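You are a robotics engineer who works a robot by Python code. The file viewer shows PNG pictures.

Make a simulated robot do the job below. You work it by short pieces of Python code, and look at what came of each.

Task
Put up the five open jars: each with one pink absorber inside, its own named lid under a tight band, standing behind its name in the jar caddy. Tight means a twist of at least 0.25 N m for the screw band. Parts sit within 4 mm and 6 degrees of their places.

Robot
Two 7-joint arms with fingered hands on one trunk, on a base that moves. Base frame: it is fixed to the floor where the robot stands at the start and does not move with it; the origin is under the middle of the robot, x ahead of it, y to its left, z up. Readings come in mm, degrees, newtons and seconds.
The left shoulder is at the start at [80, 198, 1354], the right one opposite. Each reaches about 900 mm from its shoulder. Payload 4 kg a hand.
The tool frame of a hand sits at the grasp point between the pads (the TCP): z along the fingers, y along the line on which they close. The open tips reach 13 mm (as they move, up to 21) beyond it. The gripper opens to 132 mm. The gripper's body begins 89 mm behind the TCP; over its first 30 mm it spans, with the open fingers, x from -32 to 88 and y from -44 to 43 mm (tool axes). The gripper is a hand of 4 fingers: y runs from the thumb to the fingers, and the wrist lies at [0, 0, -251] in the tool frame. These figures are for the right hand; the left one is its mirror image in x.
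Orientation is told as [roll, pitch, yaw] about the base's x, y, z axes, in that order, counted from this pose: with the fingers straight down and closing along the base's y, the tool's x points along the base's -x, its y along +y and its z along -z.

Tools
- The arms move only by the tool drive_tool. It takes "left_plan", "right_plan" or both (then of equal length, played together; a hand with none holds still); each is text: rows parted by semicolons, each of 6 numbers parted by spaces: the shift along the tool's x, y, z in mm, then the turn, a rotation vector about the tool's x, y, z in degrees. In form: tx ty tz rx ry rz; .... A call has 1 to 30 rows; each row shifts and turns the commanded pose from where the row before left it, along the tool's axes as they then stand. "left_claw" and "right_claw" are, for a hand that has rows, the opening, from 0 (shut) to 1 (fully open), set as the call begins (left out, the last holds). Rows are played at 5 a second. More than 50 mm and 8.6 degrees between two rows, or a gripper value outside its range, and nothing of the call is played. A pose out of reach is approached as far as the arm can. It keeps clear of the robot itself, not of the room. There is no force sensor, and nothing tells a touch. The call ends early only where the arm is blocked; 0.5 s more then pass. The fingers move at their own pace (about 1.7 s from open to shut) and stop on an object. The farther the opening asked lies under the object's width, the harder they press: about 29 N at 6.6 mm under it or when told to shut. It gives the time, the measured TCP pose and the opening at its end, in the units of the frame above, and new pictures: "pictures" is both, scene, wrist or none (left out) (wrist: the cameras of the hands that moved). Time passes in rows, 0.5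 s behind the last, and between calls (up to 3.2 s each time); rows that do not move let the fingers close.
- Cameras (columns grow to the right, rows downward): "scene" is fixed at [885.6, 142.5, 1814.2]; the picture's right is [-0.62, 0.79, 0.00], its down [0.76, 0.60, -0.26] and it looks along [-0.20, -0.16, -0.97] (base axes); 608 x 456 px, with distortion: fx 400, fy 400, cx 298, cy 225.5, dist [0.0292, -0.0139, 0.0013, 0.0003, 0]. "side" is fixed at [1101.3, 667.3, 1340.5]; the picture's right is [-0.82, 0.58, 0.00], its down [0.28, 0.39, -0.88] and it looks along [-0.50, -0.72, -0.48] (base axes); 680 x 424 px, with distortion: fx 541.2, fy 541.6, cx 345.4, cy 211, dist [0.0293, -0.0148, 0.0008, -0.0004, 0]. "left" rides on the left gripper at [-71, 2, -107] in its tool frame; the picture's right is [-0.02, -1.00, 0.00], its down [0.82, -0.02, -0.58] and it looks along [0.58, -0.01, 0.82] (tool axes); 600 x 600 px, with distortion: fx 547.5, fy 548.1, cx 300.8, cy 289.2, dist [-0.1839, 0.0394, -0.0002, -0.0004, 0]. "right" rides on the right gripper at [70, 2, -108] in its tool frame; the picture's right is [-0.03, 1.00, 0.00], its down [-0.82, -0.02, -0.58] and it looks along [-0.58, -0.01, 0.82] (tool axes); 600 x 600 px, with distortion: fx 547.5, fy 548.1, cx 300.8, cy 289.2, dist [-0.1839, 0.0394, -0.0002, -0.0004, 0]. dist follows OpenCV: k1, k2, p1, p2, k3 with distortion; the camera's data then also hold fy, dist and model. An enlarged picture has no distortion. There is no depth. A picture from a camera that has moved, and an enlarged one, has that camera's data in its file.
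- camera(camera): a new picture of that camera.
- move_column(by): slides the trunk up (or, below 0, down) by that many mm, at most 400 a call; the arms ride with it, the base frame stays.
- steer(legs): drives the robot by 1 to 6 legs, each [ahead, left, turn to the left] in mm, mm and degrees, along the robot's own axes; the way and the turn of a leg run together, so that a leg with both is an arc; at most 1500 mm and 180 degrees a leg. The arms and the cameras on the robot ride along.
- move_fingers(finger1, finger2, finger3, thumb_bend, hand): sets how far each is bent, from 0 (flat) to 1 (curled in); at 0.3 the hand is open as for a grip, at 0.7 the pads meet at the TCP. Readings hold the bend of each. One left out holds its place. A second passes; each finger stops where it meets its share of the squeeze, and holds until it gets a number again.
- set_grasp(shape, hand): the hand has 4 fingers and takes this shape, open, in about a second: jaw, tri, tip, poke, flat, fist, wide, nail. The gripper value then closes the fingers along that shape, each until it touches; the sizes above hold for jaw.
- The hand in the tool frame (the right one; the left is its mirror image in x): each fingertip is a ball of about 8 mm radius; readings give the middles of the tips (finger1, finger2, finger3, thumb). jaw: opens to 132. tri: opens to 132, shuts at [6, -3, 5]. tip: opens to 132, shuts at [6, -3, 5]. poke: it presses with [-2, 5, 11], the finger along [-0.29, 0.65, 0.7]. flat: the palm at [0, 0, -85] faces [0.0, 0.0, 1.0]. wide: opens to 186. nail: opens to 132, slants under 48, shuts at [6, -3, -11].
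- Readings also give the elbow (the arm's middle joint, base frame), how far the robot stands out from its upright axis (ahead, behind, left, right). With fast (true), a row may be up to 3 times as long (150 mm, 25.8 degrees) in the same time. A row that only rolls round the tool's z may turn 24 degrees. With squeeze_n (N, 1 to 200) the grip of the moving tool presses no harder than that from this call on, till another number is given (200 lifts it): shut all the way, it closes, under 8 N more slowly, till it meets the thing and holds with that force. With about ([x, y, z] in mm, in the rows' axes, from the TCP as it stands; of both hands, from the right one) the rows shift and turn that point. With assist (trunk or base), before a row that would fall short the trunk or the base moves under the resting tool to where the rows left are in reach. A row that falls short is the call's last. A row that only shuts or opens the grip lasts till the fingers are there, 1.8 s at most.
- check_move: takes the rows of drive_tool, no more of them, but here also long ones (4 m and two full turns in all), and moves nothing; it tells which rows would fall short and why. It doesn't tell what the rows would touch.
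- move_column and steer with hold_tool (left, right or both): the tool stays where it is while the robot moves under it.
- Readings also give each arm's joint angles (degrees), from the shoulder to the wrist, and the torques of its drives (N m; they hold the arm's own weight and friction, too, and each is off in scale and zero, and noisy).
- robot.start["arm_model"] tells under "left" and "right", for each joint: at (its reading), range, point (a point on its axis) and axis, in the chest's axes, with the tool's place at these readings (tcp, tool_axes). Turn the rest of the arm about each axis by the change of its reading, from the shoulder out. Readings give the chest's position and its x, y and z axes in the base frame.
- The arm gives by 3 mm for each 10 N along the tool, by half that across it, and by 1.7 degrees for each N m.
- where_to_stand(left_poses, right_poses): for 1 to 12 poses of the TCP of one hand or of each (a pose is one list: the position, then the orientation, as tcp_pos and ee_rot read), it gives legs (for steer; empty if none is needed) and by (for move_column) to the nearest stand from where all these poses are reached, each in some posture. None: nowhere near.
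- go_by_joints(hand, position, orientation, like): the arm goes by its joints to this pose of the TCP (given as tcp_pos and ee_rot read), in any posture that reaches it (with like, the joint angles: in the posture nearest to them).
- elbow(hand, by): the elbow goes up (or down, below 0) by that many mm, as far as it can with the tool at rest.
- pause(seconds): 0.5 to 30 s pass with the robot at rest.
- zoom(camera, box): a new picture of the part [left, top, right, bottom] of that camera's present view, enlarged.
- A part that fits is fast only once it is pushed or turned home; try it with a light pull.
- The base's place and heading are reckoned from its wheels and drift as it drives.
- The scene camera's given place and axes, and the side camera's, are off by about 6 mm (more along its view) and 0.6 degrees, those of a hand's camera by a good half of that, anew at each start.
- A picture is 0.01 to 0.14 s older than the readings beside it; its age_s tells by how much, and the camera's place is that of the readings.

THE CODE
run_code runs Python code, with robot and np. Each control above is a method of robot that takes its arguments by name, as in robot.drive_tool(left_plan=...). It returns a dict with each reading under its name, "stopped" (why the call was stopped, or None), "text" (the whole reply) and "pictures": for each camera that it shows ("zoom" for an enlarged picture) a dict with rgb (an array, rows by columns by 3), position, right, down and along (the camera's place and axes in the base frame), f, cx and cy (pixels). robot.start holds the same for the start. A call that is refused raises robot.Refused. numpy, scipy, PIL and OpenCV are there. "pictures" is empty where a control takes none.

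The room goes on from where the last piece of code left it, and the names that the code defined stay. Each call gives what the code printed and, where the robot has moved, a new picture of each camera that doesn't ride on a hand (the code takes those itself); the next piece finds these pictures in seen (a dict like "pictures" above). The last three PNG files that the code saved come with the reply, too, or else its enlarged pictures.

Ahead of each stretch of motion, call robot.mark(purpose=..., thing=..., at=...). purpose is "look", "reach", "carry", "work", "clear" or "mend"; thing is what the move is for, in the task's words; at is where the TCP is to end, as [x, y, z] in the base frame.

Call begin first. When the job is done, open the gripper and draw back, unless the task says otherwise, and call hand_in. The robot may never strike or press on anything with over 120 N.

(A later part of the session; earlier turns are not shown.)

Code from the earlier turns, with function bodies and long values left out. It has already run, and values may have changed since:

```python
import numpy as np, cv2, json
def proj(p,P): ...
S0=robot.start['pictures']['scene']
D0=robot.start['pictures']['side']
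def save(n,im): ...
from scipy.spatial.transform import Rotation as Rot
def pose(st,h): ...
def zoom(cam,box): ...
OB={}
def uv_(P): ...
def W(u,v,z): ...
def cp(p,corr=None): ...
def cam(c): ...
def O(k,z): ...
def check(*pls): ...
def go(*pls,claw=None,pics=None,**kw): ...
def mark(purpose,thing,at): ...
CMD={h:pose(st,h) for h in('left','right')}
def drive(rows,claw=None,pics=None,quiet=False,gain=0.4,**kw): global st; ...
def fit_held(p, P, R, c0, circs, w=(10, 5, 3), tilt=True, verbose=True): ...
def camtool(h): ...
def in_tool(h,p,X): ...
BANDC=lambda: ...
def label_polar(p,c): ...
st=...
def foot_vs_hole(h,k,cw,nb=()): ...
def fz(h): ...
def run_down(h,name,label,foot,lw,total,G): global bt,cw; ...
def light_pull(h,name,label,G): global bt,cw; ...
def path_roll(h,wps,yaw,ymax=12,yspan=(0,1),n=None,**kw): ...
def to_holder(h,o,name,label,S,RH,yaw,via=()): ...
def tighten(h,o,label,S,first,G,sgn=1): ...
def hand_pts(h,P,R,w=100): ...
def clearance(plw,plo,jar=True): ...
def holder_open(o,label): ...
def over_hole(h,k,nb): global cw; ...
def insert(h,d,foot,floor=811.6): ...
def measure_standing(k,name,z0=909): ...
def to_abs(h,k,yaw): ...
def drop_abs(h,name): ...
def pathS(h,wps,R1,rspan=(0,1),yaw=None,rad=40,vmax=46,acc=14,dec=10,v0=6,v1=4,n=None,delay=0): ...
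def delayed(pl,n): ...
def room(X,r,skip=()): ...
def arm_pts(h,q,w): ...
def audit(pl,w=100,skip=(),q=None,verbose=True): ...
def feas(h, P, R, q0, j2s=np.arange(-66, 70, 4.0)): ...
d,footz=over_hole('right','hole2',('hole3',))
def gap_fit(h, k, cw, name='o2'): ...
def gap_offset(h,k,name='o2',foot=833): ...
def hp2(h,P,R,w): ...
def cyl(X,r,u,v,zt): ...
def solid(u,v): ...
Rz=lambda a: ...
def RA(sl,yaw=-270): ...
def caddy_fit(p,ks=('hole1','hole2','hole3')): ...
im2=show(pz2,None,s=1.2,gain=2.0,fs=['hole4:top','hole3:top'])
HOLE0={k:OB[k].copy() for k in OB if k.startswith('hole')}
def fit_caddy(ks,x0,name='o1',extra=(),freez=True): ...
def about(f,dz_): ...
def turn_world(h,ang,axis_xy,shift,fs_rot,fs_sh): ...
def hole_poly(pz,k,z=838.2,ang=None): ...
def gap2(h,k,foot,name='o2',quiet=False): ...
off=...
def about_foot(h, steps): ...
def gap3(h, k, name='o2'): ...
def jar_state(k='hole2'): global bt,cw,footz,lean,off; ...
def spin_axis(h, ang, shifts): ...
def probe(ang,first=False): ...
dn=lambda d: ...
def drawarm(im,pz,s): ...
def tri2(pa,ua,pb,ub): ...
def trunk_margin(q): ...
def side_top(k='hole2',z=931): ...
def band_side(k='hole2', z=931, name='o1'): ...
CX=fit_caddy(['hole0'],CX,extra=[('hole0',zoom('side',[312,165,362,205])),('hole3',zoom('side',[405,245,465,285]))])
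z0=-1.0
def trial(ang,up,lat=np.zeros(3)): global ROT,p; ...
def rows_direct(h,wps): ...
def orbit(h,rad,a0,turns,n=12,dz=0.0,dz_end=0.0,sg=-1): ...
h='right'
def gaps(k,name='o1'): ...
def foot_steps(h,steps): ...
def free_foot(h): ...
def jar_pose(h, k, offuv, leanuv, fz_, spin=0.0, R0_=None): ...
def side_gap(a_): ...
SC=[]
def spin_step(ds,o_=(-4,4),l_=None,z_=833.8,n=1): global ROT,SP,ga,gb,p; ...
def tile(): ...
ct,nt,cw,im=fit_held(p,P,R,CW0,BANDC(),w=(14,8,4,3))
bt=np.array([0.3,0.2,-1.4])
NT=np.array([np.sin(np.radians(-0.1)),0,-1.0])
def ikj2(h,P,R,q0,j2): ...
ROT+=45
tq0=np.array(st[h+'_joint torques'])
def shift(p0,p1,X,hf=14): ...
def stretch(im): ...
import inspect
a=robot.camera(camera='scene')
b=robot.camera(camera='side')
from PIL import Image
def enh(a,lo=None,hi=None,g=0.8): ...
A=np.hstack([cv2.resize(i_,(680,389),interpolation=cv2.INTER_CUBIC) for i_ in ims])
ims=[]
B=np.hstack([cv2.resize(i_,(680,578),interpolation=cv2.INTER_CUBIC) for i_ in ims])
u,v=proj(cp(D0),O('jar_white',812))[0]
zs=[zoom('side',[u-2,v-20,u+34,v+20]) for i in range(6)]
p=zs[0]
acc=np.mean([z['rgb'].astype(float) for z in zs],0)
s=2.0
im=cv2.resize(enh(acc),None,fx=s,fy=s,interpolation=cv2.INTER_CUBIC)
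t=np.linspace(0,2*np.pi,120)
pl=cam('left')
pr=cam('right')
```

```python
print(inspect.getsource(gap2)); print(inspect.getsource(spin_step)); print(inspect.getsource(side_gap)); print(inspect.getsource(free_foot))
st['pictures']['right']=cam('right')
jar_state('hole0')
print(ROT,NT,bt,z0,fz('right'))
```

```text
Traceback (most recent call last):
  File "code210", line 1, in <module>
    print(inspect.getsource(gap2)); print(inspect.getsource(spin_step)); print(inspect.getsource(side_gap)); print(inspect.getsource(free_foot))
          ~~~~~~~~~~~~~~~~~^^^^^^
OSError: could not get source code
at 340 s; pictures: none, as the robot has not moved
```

```python
st['pictures']['right']=cam('right')
jar_state('hole0')
print(ROT,NT,bt,z0,fz('right'))
```

```text
(h, k, foot, lean=(0, 0), name='o2', quiet=False)
held: centre in tool [ 0.07 -0.85 -0.55] tilt in tool (deg) [-0.14 -0.22] world [ 479.45 -162.67  926.57] world tilt [0.4  1.01] med px 0.35 n 92
bt [-0.26  0.72 -0.61] foot z 828.1 give 0.3 dtq [ 0.2  -0.35 -0.83 -0.67  0.06  0.01  0.1 ]
foot - hole in UV [0.26 0.38] hole shift [-1.33  0.45] res jar 0.07 hole 0.05 114
lean UV deg [0.38 1.27]
19.299999999999997 [-0.  0. -1.] [-0.26  0.72 -0.61] -1.0 -0.725675531094339
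at 340 s; pictures: o2.png, o3.png
```

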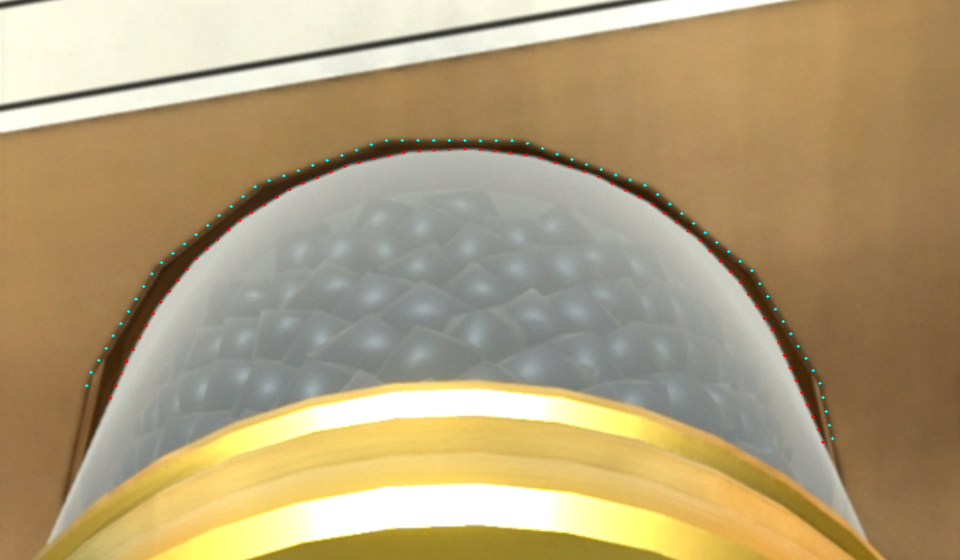

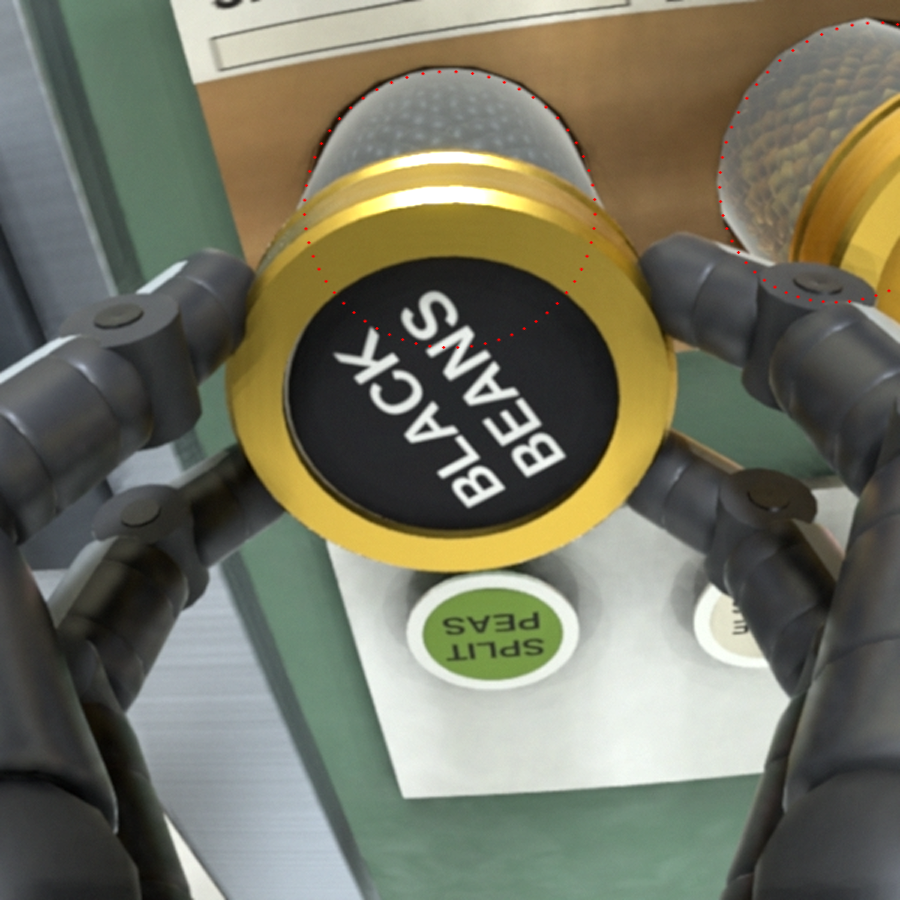

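```python
import io,contextlib
def foot_free(k):
    Pc,Rc=CMD[h]; n=Rc@NT; n=-n*np.sign(n[2]); f=Pc+Rc@bt+n*98.5
    return uv_(f[:2]-OB[k]),np.degrees(uv_(-n[:2])),f[2]
o0,l0,zf0=foot_free('hole0'); print('free foot',o0,l0,zf0)
RB0=CMD[h][1].copy(); bt0=bt.copy()
qd=np.array([-1,1])/2**.5; pd_=np.array([1,1])/2**.5
def try_at(k,o_,l_,z_,sp,R0_,n=1):
    global bt
    b_=bt; bt=bt0; wp=jar_pose(h,k,o_,l_,z_,sp,R0_); bt=b_
    r=rows_direct(h,[wp])[0]
    drive({h:[r/n]*n},pics='wrist',gain=0,quiet=True)
    with contextlib.redirect_stdout(io.StringIO()): jar_state(k)
    o=uv_(off); P,R=pose(st,h); dr=np.degrees(Rot.from_matrix(R@CMD[h][1].T).as_rotvec())
    print('cmd p,q %.1f %.1f z %.1f | jar p %.2f q %.2f foot %.1f lean'%(o_@pd_,o_@qd,z_,o@pd_,o@qd,footz),np.degrees(uv_(lean)).round(1),'give %.1f'%(fz(h)-z0),'dyaw %.2f'%dr[2],'dtq',(np.array(st[h+'_joint torques'])-tq0).round(1))
mark('look','play of the black bean jar in a free hole of the jar caddy',CMD[h][0])
try_at('hole0',o0+3.5*qd,l0,zf0,-11.25,RB0)
im1=np.array(Image.open('o2.png'))
try_at('hole0',o0-3.5*qd,l0,zf0,-11.25,RB0)
im2=np.array(Image.open('o2.png')); save('o2',np.vstack([im1,im2]))
```

```text
free foot [0.33 1.06] [-0.   1.1] 828.8440450804549
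Traceback (most recent call last):
  File "code212", line 17, in <module>
    try_at('hole0',o0+3.5*qd,l0,zf0,-11.25,RB0)
    ~~~~~~^^^^^^^^^^^^^^^^^^^^^^^^^^^^^^^^^^^^^
  File "code212", line 12, in try_at
    drive({h:[r/n]*n},pics='wrist',gain=0,quiet=True)
    ~~~~~^^^^^^^^^^^^^^^^^^^^^^^^^^^^^^^^^^^^^^^^^^^^
  File "code36", line 38, in drive
    st=robot.drive_tool(**a_)
Refused: row 1 steps farther than a row can; nothing moved
at 340 s; pictures: scene, side
```

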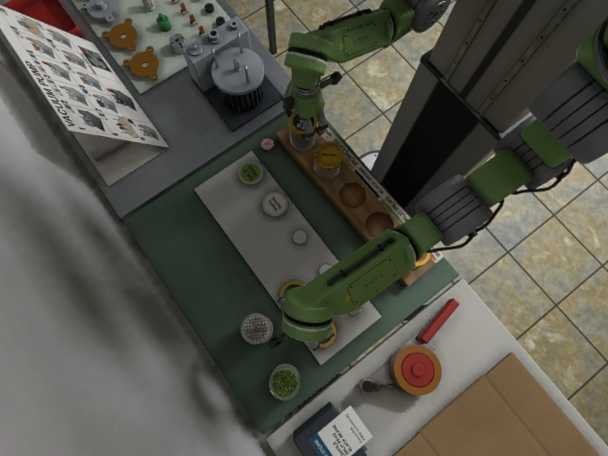

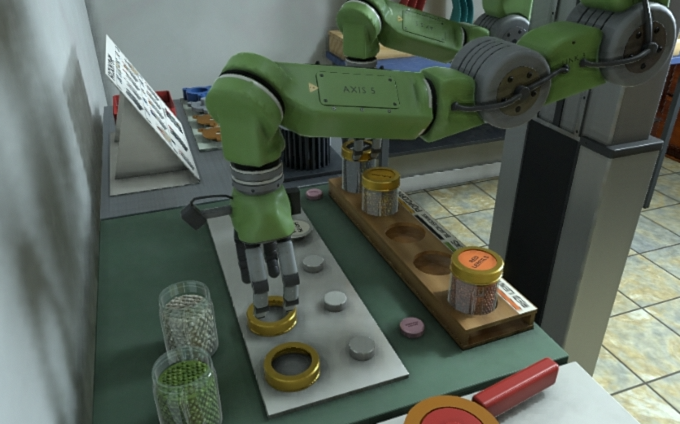

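```python
def interp_wps(h,wp,n):
    P0,R0_=CMD[h]; rv=Rot.from_matrix(R0_.T@wp[1]).as_rotvec()
    return [(P0+(wp[0]-P0)*(i+1)/n,R0_@Rot.from_rotvec(rv*(i+1)/n).as_matrix()) for i in range(n)]
def report(k,o_,z_):
    with contextlib.redirect_stdout(io.StringIO()): jar_state(k)
    o=uv_(off); P,R=pose(st,h); dr=np.degrees(Rot.from_matrix(R@CMD[h][1].T).as_rotvec())
    print('cmd p,q %.1f %.1f z %.1f | jar p %.2f q %.2f foot %.1f lean'%(o_@pd_,o_@qd,z_,o@pd_,o@qd,footz),np.degrees(uv_(lean)).round(1),'give %.1f'%(fz(h)-z0),'dyaw %.2f'%dr[2],'dtq',(np.array(st[h+'_joint torques'])-tq0).round(1),'bt',bt.round(1))
def try_at(k,o_,l_,z_,sp,R0_,n=1):
    global bt
    b_=bt; bt=bt0; wp=jar_pose(h,k,o_,l_,z_,sp,R0_); bt=b_
    drive({h:rows_direct(h,interp_wps(h,wp,n))},pics='wrist',gain=0,quiet=True); report(k,o_,z_)
try_at('hole0',o0+3.5*qd,l0,zf0,-11.25,RB0,2)
im1=np.array(Image.open('o2.png'))
try_at('hole0',o0-3.5*qd,l0,zf0,-11.25,RB0)
im2=np.array(Image.open('o2.png')); save('o2',np.vstack([im1,im2]))
```

```text
cmd p,q 1.0 4.0 z 828.8 | jar p 0.46 q 0.25 foot 828.7 lean [-0.4  1.8] give 0.6 dyaw 3.66 dtq [ 2.4 -0.5 -2.6 -0.9  0.6  1.7  2.1] bt [-0.9  0.6 -0.7]
cmd p,q 1.0 -3.0 z 828.8 | jar p 0.50 q 0.36 foot 829.2 lean [0.5 1.1] give 0.9 dyaw 3.67 dtq [ 3.8  1.7  0.6 -0.1 -0.9 -0.   2. ] bt [-0.6  0.6 -0.9]
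at 342 s; pictures: scene, side, o3.png, o2.png
```

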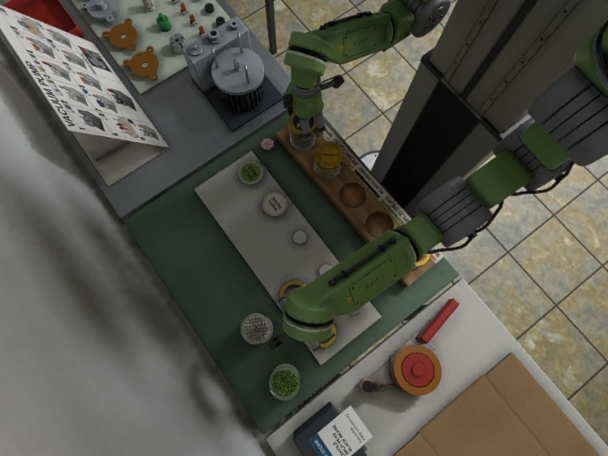

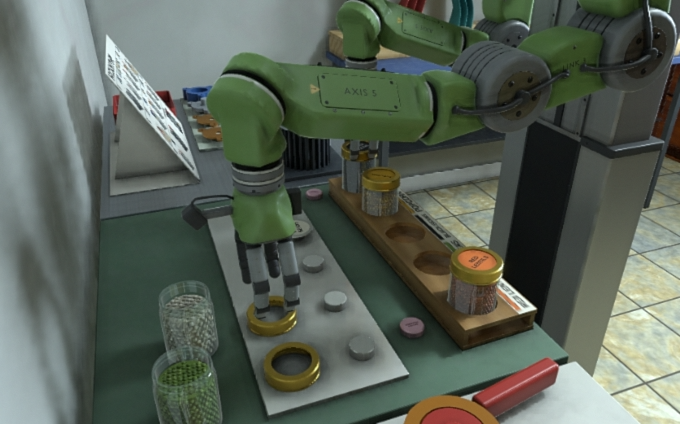

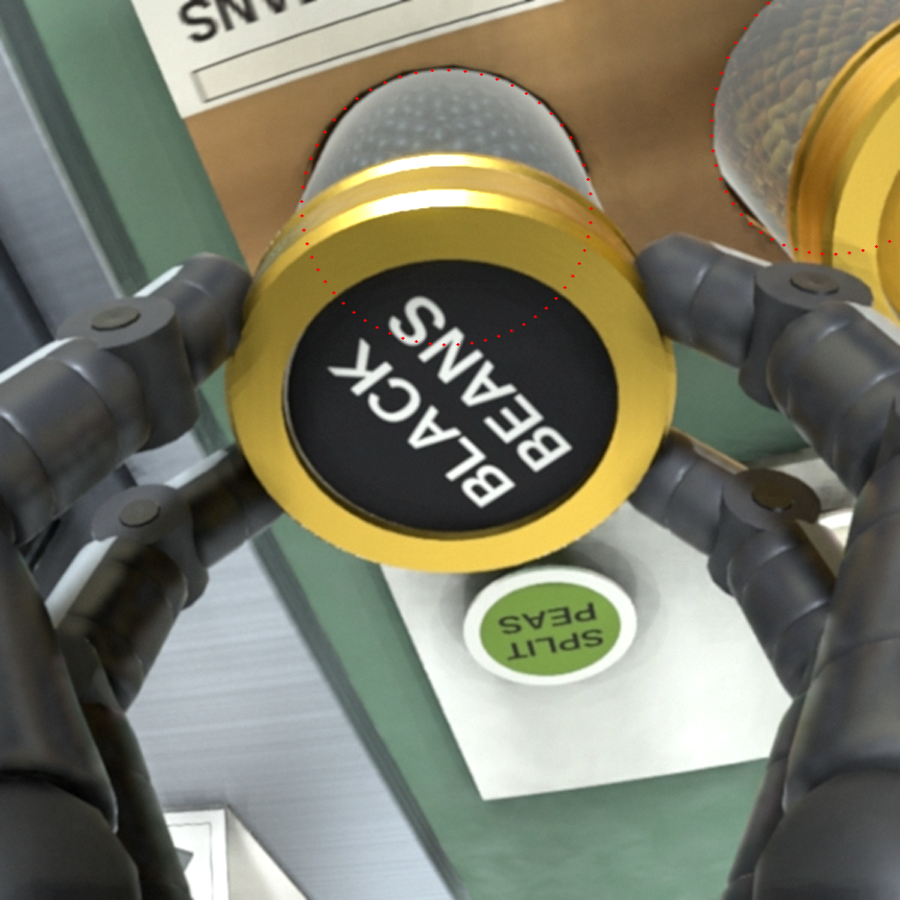

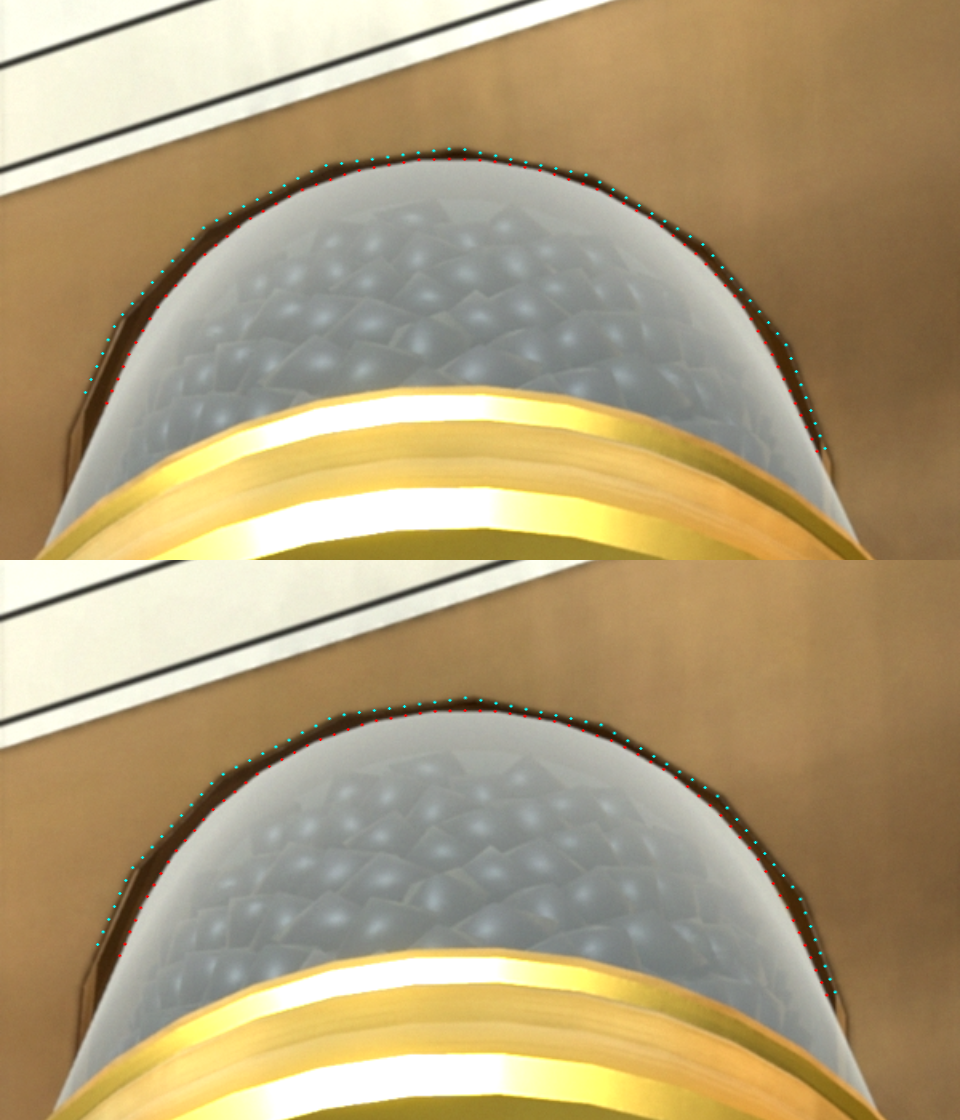

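```python
print(CX)
old={k:OB[k].copy() for k in HOLE0}
x_=fit_caddy(['hole2','hole3'],CX,name='o1')
print({k:uv_(OB[k]-old[k]).round(2) for k in HOLE0})
for k in old: OB[k]=old[k]
for s_ in SC: print(s_)
print(st['text'])
```

```text
[-0.2  -6.44  1.93 -0.1 ]
caddy shift UV [ 1.68 -5.19] turn 1.65 dz 0.79 [('hole2:top', 'scene', 0.13), ('hole3:top', 'scene', 0.11)]
{'hole0': array([-1.08,  0.62]), 'hole1': array([-0.55,  0.64]), 'hole2': array([-0.03,  0.65]), 'hole3': array([0.49, 0.67]), 'hole4': array([1.02, 0.69])}
(44.8, 1.92, [-0.45, -1.09], np.float64(834.0), [-2.8, 2.5], np.float64(0.25), 15.31, 0.23)
(41.8, 2.46, [-0.31, 0.29], np.float64(832.7), [-2.9, 2.6], np.float64(0.34), 15.32, 0.28)
(38.8, 2.15, [-0.68, -0.66], np.float64(832.9), [-3.0, 2.8], np.float64(-0.07), 16.21, 0.3)
(23.8, 1.83, [-0.58, -0.61], np.float64(833.4), [-3.2, 3.0], np.float64(-0.28), 15.33, 0.27)
(8.8, 1.65, [-0.53, -1.25], np.float64(832.7), [-3.7, 3.2], np.float64(-0.17), 15.46, 0.22)
(-6.2, 1.97, [-0.65, -1.0], np.float64(832.2), [-3.4, 3.3], np.float64(0.26), 14.87, 0.26)
(-21.2, 1.93, [-0.75, -1.3], np.float64(833.0), [-3.4, 3.6], np.float64(-0.2), 14.44, 0.24)
(-25.7, 2.64, [-2.06, -2.15], np.float64(832.7), [-3.6, 3.6], np.float64(-0.11), 15.03, 0.27)
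clock: 341.6
left_tcp_pos: [851.7, 139.7, 914.1]
left_ee_rot: [-0.1, 0.0, -14.4]
left_grip_width: 59.3
left_shape: jaw
left_bend: [0.52, 0.52, 0.52, 0.52]
left_fingertips: [[-18.5, 37.4, 4.8], [18.1, 38.1, 4.6], [18.4, -38.1, 4.6], [-18.1, -38.7, 5.4]]
left_joint angles: [-2.5, -10.1, 75.1, 34.2, 42.9, -123.4, 135.0]
left_joint torques: [0.28, 12.39, 13.38, 6.01, -0.06, -0.03, -0.07]
left_elbow: [559.1, 227.9, 1154.5]
right_tcp_pos: [478.5, -162.5, 926.6]
right_ee_rot: [-1.0, -0.2, -27.2]
right_grip_width: 58.0
right_shape: jaw
right_bend: [0.54, 0.53, 0.53, 0.52]
right_fingertips: [[18.3, 34.3, 5.3], [-17.8, 36.3, 6.0], [-17.5, -36.9, 4.8], [16.6, -37.0, 4.8]]
right_joint angles: [1.7, -64.3, 54.7, 118.7, 124.8, 140.3, 46.8]
right_joint torques: [2.76, 1.34, 11.32, 3.83, -1.02, 0.17, 2.15]
right_elbow: [191.3, -77.8, 1110.5]
right joints allow a turn about the tool's z of: [140.0, -220.0]
trunk travel left (down, up): [-764.0, 76.0]
robot x, y, heading: [300.6, 93.9, -14.2]
stands out: [619.0, 275.0, 275.0, 278.0]
chest position: [300.7, 94.8, 1358.2]
chest axes: [[0.9698, -0.2438, -0.0003], [0.2438, 0.9698, -0.001], [0.0005, 0.0009, 1.0]]
at 342 s; pictures: o1.png
```

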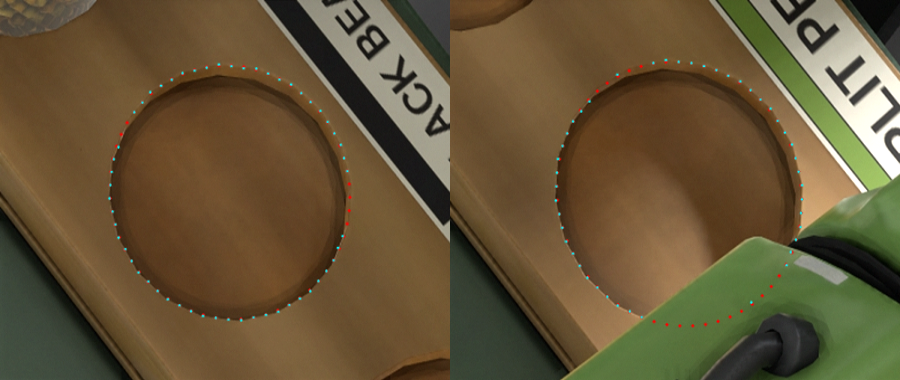

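```python
CX=x_.copy(); CX[3]=-0.1
c0=HOLE0['hole2']; c_,s_=np.cos(np.radians(CX[2])),np.sin(np.radians(CX[2]))
for k in HOLE0: OB[k]=c0+CX[:2]+np.array([[c_,-s_],[s_,c_]])@(HOLE0[k]-c0)
```

```text
at 342 s; pictures: none, as the robot has not moved
```

```python
def lab_now():
    p=st['pictures'][h]; c=cw.copy(); c[2]-=2.0
    return label_polar(p,c)
def lab_turn(G0,G1):
    cc=np.fft.irfft((np.fft.rfft(G1,axis=0)*np.conj(np.fft.rfft(G0,axis=0))).sum(1),720); i=int(cc.argmax())
    a,b,c=cc[i-1],cc[i],cc[(i+1)%720]; x=(i+0.5*(a-c)/(a-2*b+c))*0.5
    return (x+180)%360-180
GB=lab_now(); ROTB=19.0
def try_at(k,o_,l_,z_,sp,R0_,n=1):
    global bt,ROT
    b_=bt; bt=bt0; wp=jar_pose(h,k,o_,l_,z_,sp,R0_); bt=b_
    drive({h:rows_direct(h,interp_wps(h,wp,n))},pics='wrist',gain=0,quiet=True); report(k,o_,z_)
    ROT=ROTB+lab_turn(GB,lab_now()); print('   ROT %.2f  spin cmd %.1f  j7 tq %.2f'%(ROT,sp,st[h+'_joint torques'][6]))
o0=np.array([0.33,1.06])
mark('mend','black bean jar locked in a hole of the jar caddy',CMD[h][0])
try_at('hole0',o0,l0,zf0,-6.3,RB0)
```

```text
cmd p,q 1.0 0.5 z 828.8 | jar p 0.16 q 0.14 foot 829.1 lean [0.2 1.4] give 1.3 dyaw 0.92 dtq [ 1.5  0.3 -1.8 -0.3 -0.3  0.1  0.7] bt [-0.6  0.6 -1. ]
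   ROT 19.23  spin cmd -6.3  j7 tq 0.81
at 342 s; pictures: scene, side, o2.png, o3.png
```

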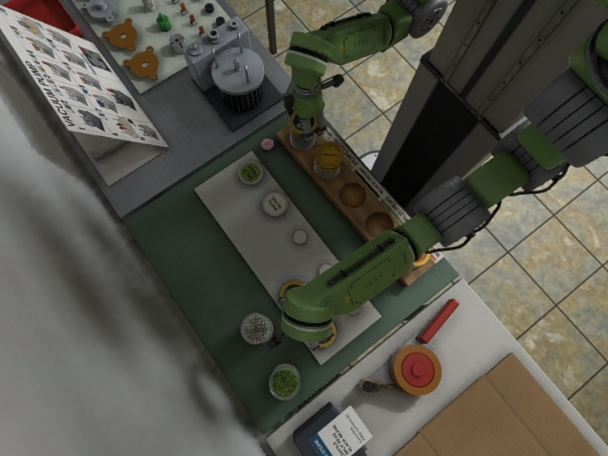

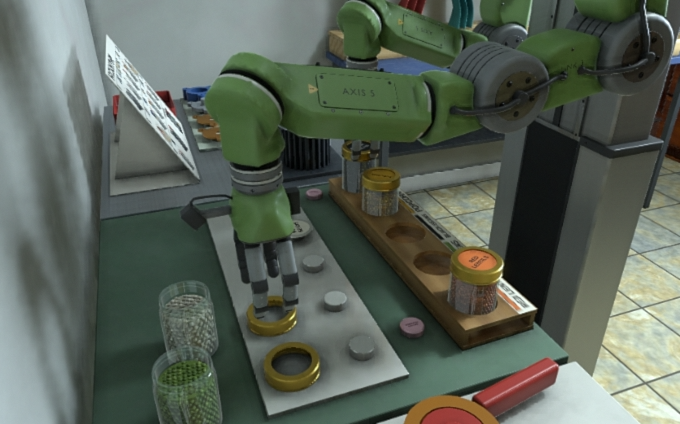

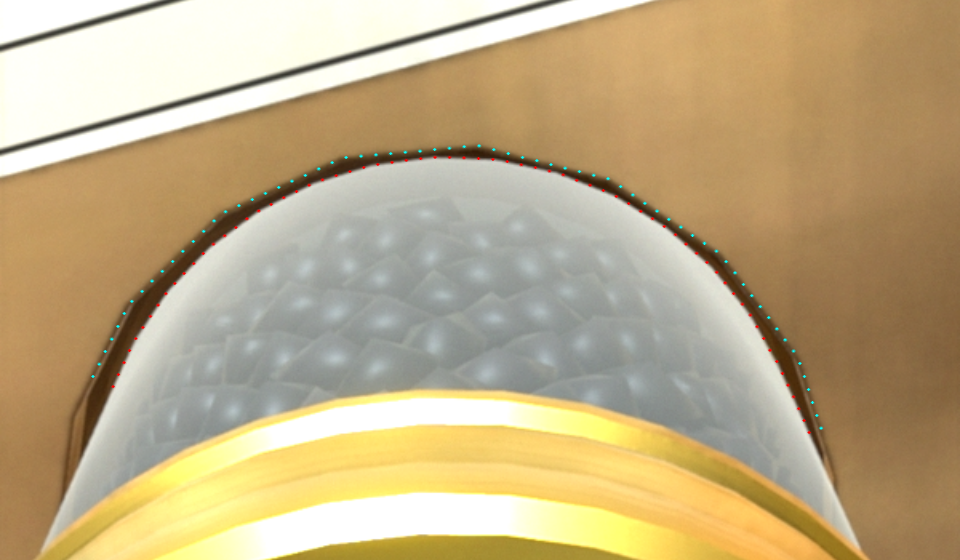

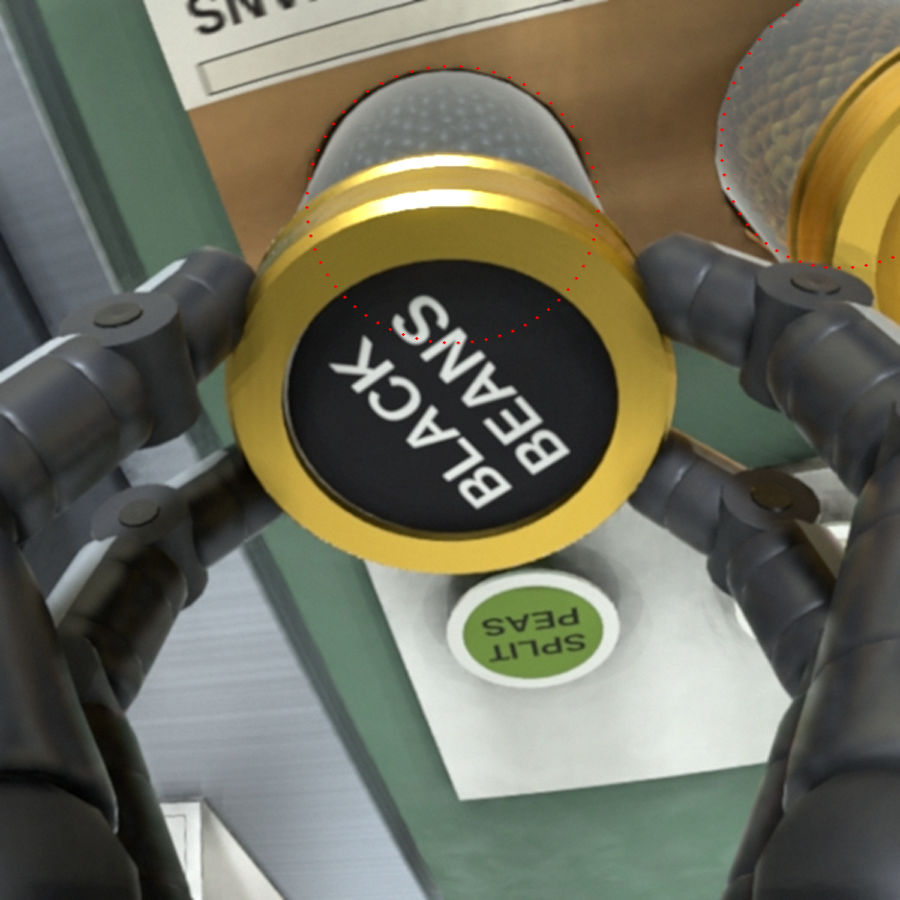

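```python
try_at('hole0',o0,l0,zf0+0.8,-2.2,RB0)
import os
os.remove('o2.png'); os.remove('o3.png')
```

```text
cmd p,q 1.0 0.5 z 829.6 | jar p 0.35 q 0.41 foot 828.7 lean [0.4 1.5] give 0.7 dyaw -0.08 dtq [-0.9  1.   0.3 -0.1  0.3  0.1  0. ] bt [-0.7  0.4 -0.7]
   ROT 21.51  spin cmd -2.2  j7 tq 0.19
at 343 s; pictures: scene, side, 1071_zoom.png, 1073_zoom.png
```

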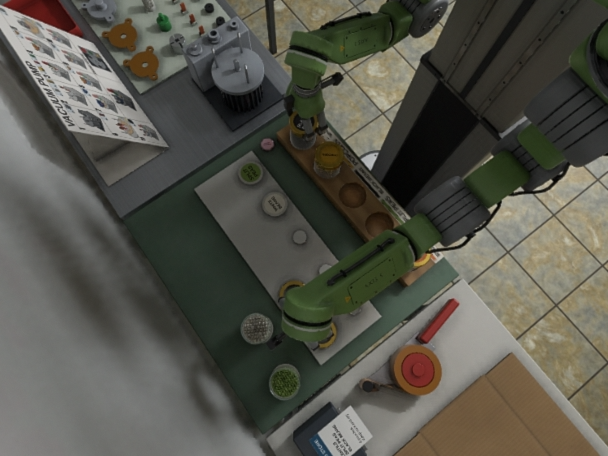

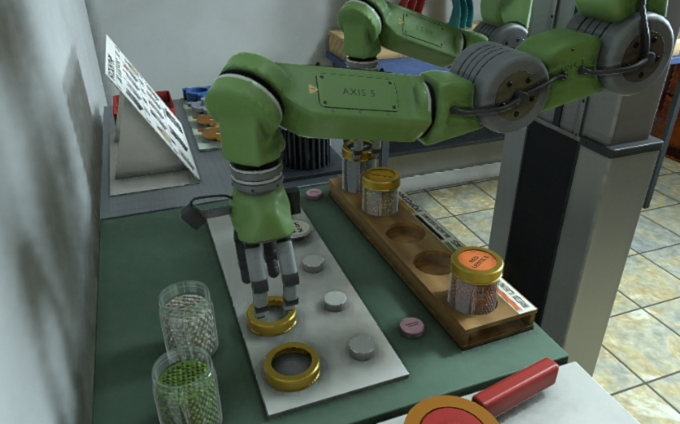

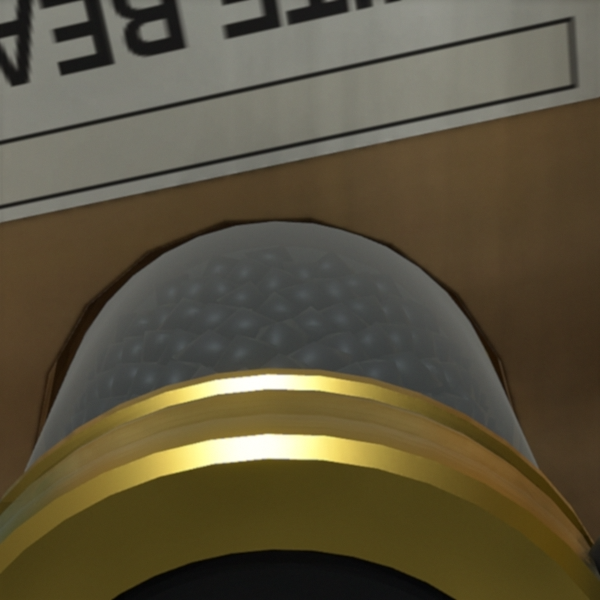

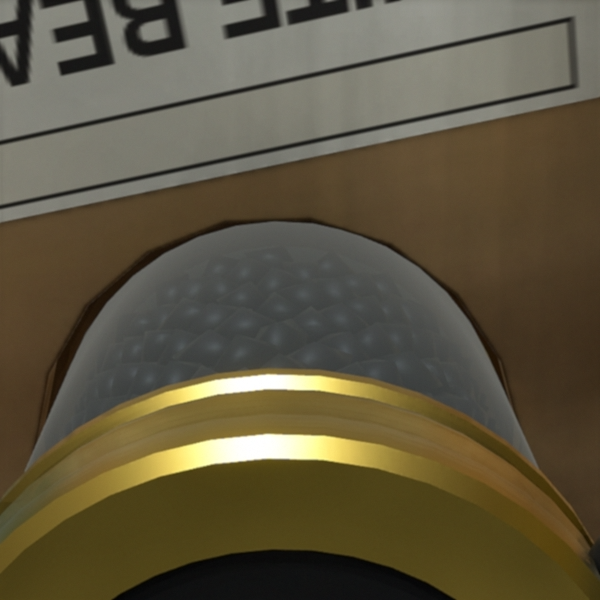

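```python
SPN=-2.2
for i in range(8):
    SPN+=2.5
    try_at('hole0',o0+2.5*qd*(1 if i%2==0 else -1),l0,zf0+0.8,SPN,RB0)
    if st[h+'_joint torques'][6]<-0.2: break
```

```text
cmd p,q 1.0 3.0 z 829.6 | jar p 0.22 q 0.61 foot 828.9 lean [-0.1  1.6] give 0.3 dyaw -0.28 dtq [-0.6  0.6 -0.1 -0.1  0.6  0.3  0.1] bt [-0.6  0.4 -0.8]
   ROT 23.78  spin cmd 0.3  j7 tq 0.25
cmd p,q 1.0 -2.0 z 829.6 | jar p 0.18 q 0.74 foot 829.1 lean [1.  0.6] give 0.3 dyaw -0.78 dtq [ 0.1  1.8  1.8  0.2 -0.3 -0.8 -0.2] bt [-0.7  0.4 -0.7]
   ROT 25.12  spin cmd 2.8  j7 tq -0.08
cmd p,q 1.0 3.0 z 829.6 | jar p 0.64 q 1.22 foot 828.6 lean [0.2 1.4] give -0.3 dyaw -1.48 dtq [-1.7 -1.3 -1.6 -0.3  0.5 -0.1 -1. ] bt [-0.5  0.3 -0.7]
   ROT 25.49  spin cmd 5.3  j7 tq -0.87
at 346 s; pictures: scene, side, o2.png, o3.png
```

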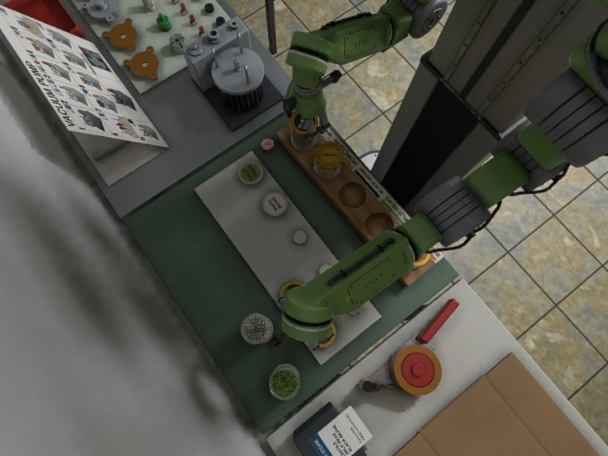

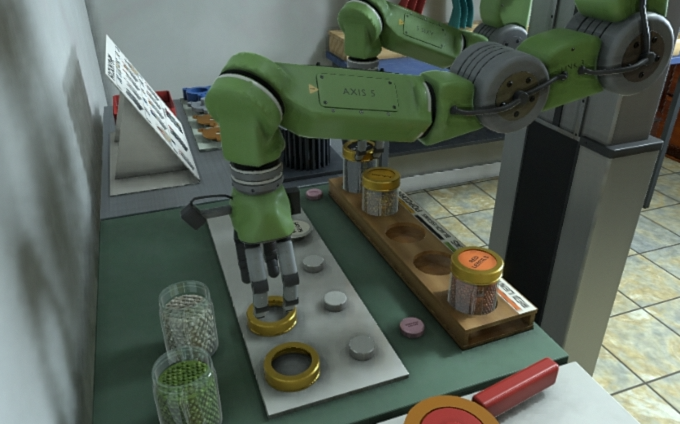

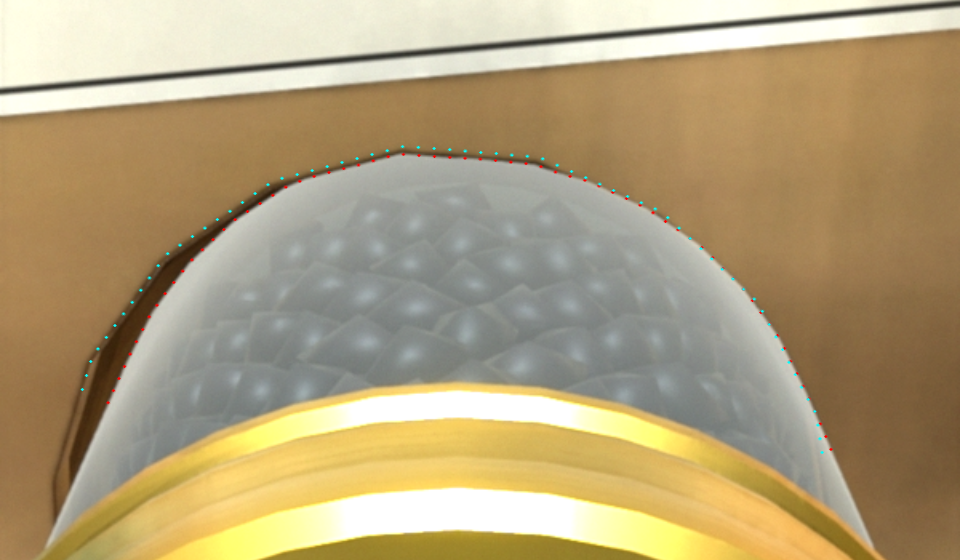

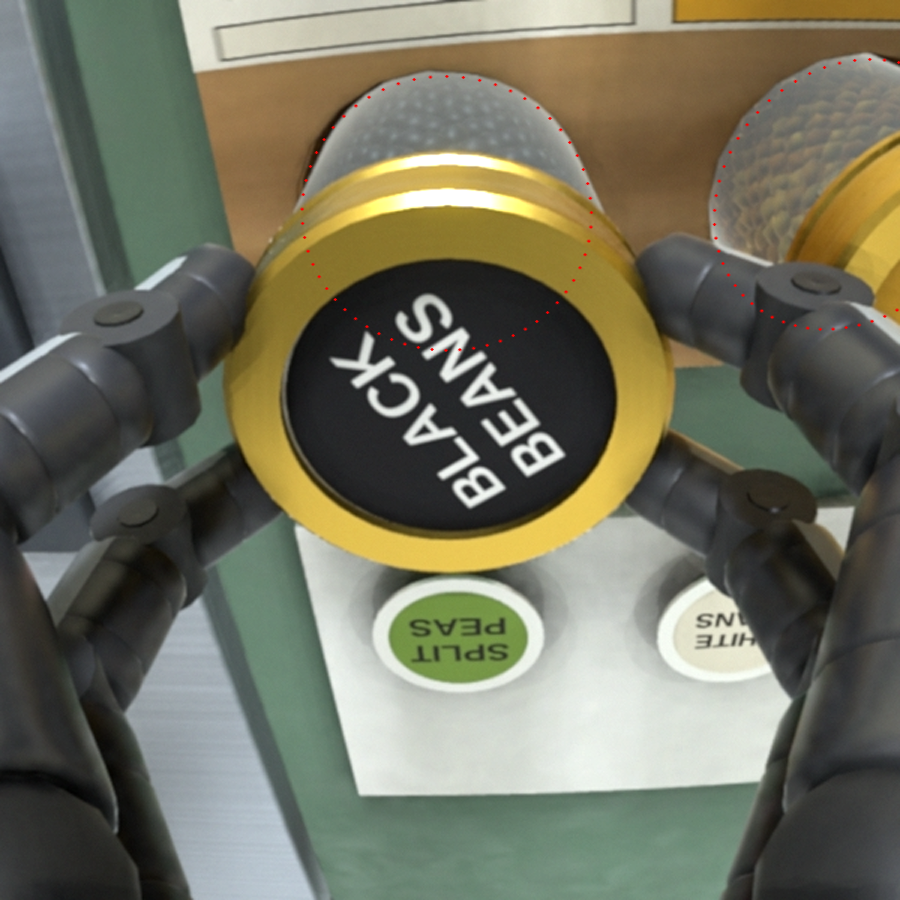

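```python
mark('mend','black bean jar out of the end hole of the jar caddy',CMD[h][0]+[0,0,23])
b_=bt; bt=bt0
w1=jar_pose(h,'hole0',o0,l0,zf0+0.8,-1.3,RB0); bt=b_
wps=[w1]+[(w1[0]+np.array([0,0,dz]),w1[1]) for dz in (3,10,18,23)]
drive({h:rows_direct(h,wps)},pics='wrist',gain=0,quiet=True)
p=st['pictures'][h]; P,R=pose(st,h); camtool(h); ct,nt,cw,im=fit_held(p,P,R,P+R@bt,BANDC(),w=(10,6,3)); bt=in_tool(h,p,cw)
ROT=ROTB+lab_turn(GB,lab_now()); print('ROT',ROT,'bt',bt,'give',fz(h)-z0,'tq',np.array(st[h+'_joint torques'])-tq0)
bt0=bt.copy(); RB0=CMD[h][1].copy()
hv=jar_pose(h,'hole2',np.array([-0.1,0.5]),(-0.3,-0.2),842.0,22.3-ROT,RB0)
z_=CMD[h][0][2]
pl=pathS(h,[W(597,-20,z_),W(597,150,z_),np.r_[hv[0][:2],z_],hv[0]],hv[1],rspan=(0.3,0.9),rad=45,vmax=40)
qs=audit(pl); print([trunk_margin(q) for q in qs]); print(check(pl))
print([ (round(float(np.linalg.norm(w_[0][:2]-OB['hole1']))),round(w_[0][2]-98.5)) for w_ in pl['wps']])
```

```text
held: centre in tool [ 0.62  0.23 -1.84] tilt in tool (deg) [-0.12 -0.28] world [ 478.42 -161.63  952.14] world tilt [0.46 0.59] med px 0.27 n 94
ROT 21.798935 bt [-0.46  0.37 -0.77] give 0.7756451953575834 tq [ 0.53 -0.38  0.04 -0.2   0.01 -0.03  0.08]
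right n 12 end q [-53. -44.  59. 103. 106. 163.  76.] err 0.0 {'hole1': (17, 11)}
[9, 13, 19, 34, 52, 67, 79, 89, 96, 100, 102, 103]
every row is in reach
[(101, 852), (103, 852), (112, 852), (110, 852), (98, 852), (97, 852), (109, 852), (113, 852), (104, 852), (102, 851), (104, 847), (104, 841)]
at 347 s; pictures: scene, side
```

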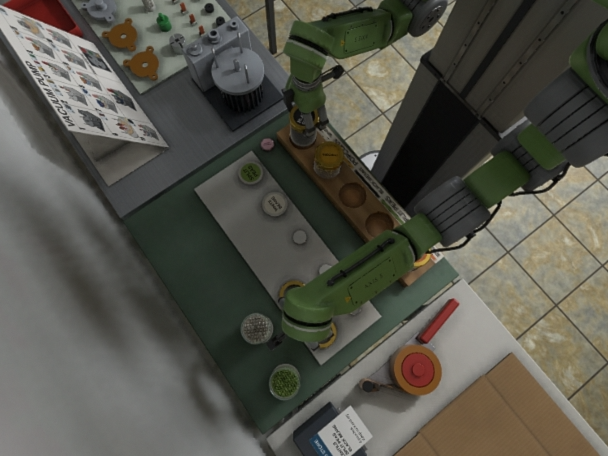

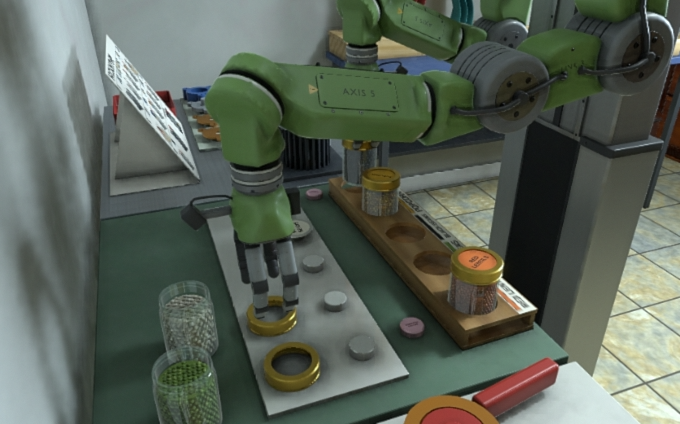

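```python
mark('carry','black bean jar to its hole in the jar caddy',hv[0])
go(pl,pics='wrist',gain=0,quiet=True)
tq0=np.array(st[h+'_joint torques']); z0=fz(h); print('z0',z0,st[h+'_joint angles'])
p=st['pictures'][h]; P,R=pose(st,h); camtool(h); ct,nt,cw,im=fit_held(p,P,R,P+R@bt,BANDC(),w=(10,6,3)); bt=in_tool(h,p,cw)
ROT=ROTB+lab_turn(GB,lab_now()); print('ROT',ROT,'bt',bt)
d=foot_vs_hole(h,'hole2',cw,('hole3',)); print('to move UV',uv_(d))
gaps('hole2','o2');
```

```text
right rows 12 err [ 1.84  1.86 -0.93]
z0 -0.9268252406926649 [-53.8, -42.9, 57.2, 103.6, 107.5, 161.7, 78.0]
held: centre in tool [ 1.79 -1.94 -1.59] tilt in tool (deg) [-0.45 -0.3 ] world [523.33  40.62 940.37] world tilt [-0.1  -0.39] med px 0.23 n 96
ROT 21.567108 bt [-0.44  0.34 -0.77]
held seen at [523.5   40.72] shift [0.17 0.1 ] [('held:side', 26, 0.18), ('held:near', 24, 0.07)]
hole shift [ 1.58 -0.26] med 0.07 foot - hole [-3.05  1.16] foot z 841.8692359489445
to move UV [ 3.24 -0.37]
at 350 s; pictures: scene, side, o1.png, o2.png
```

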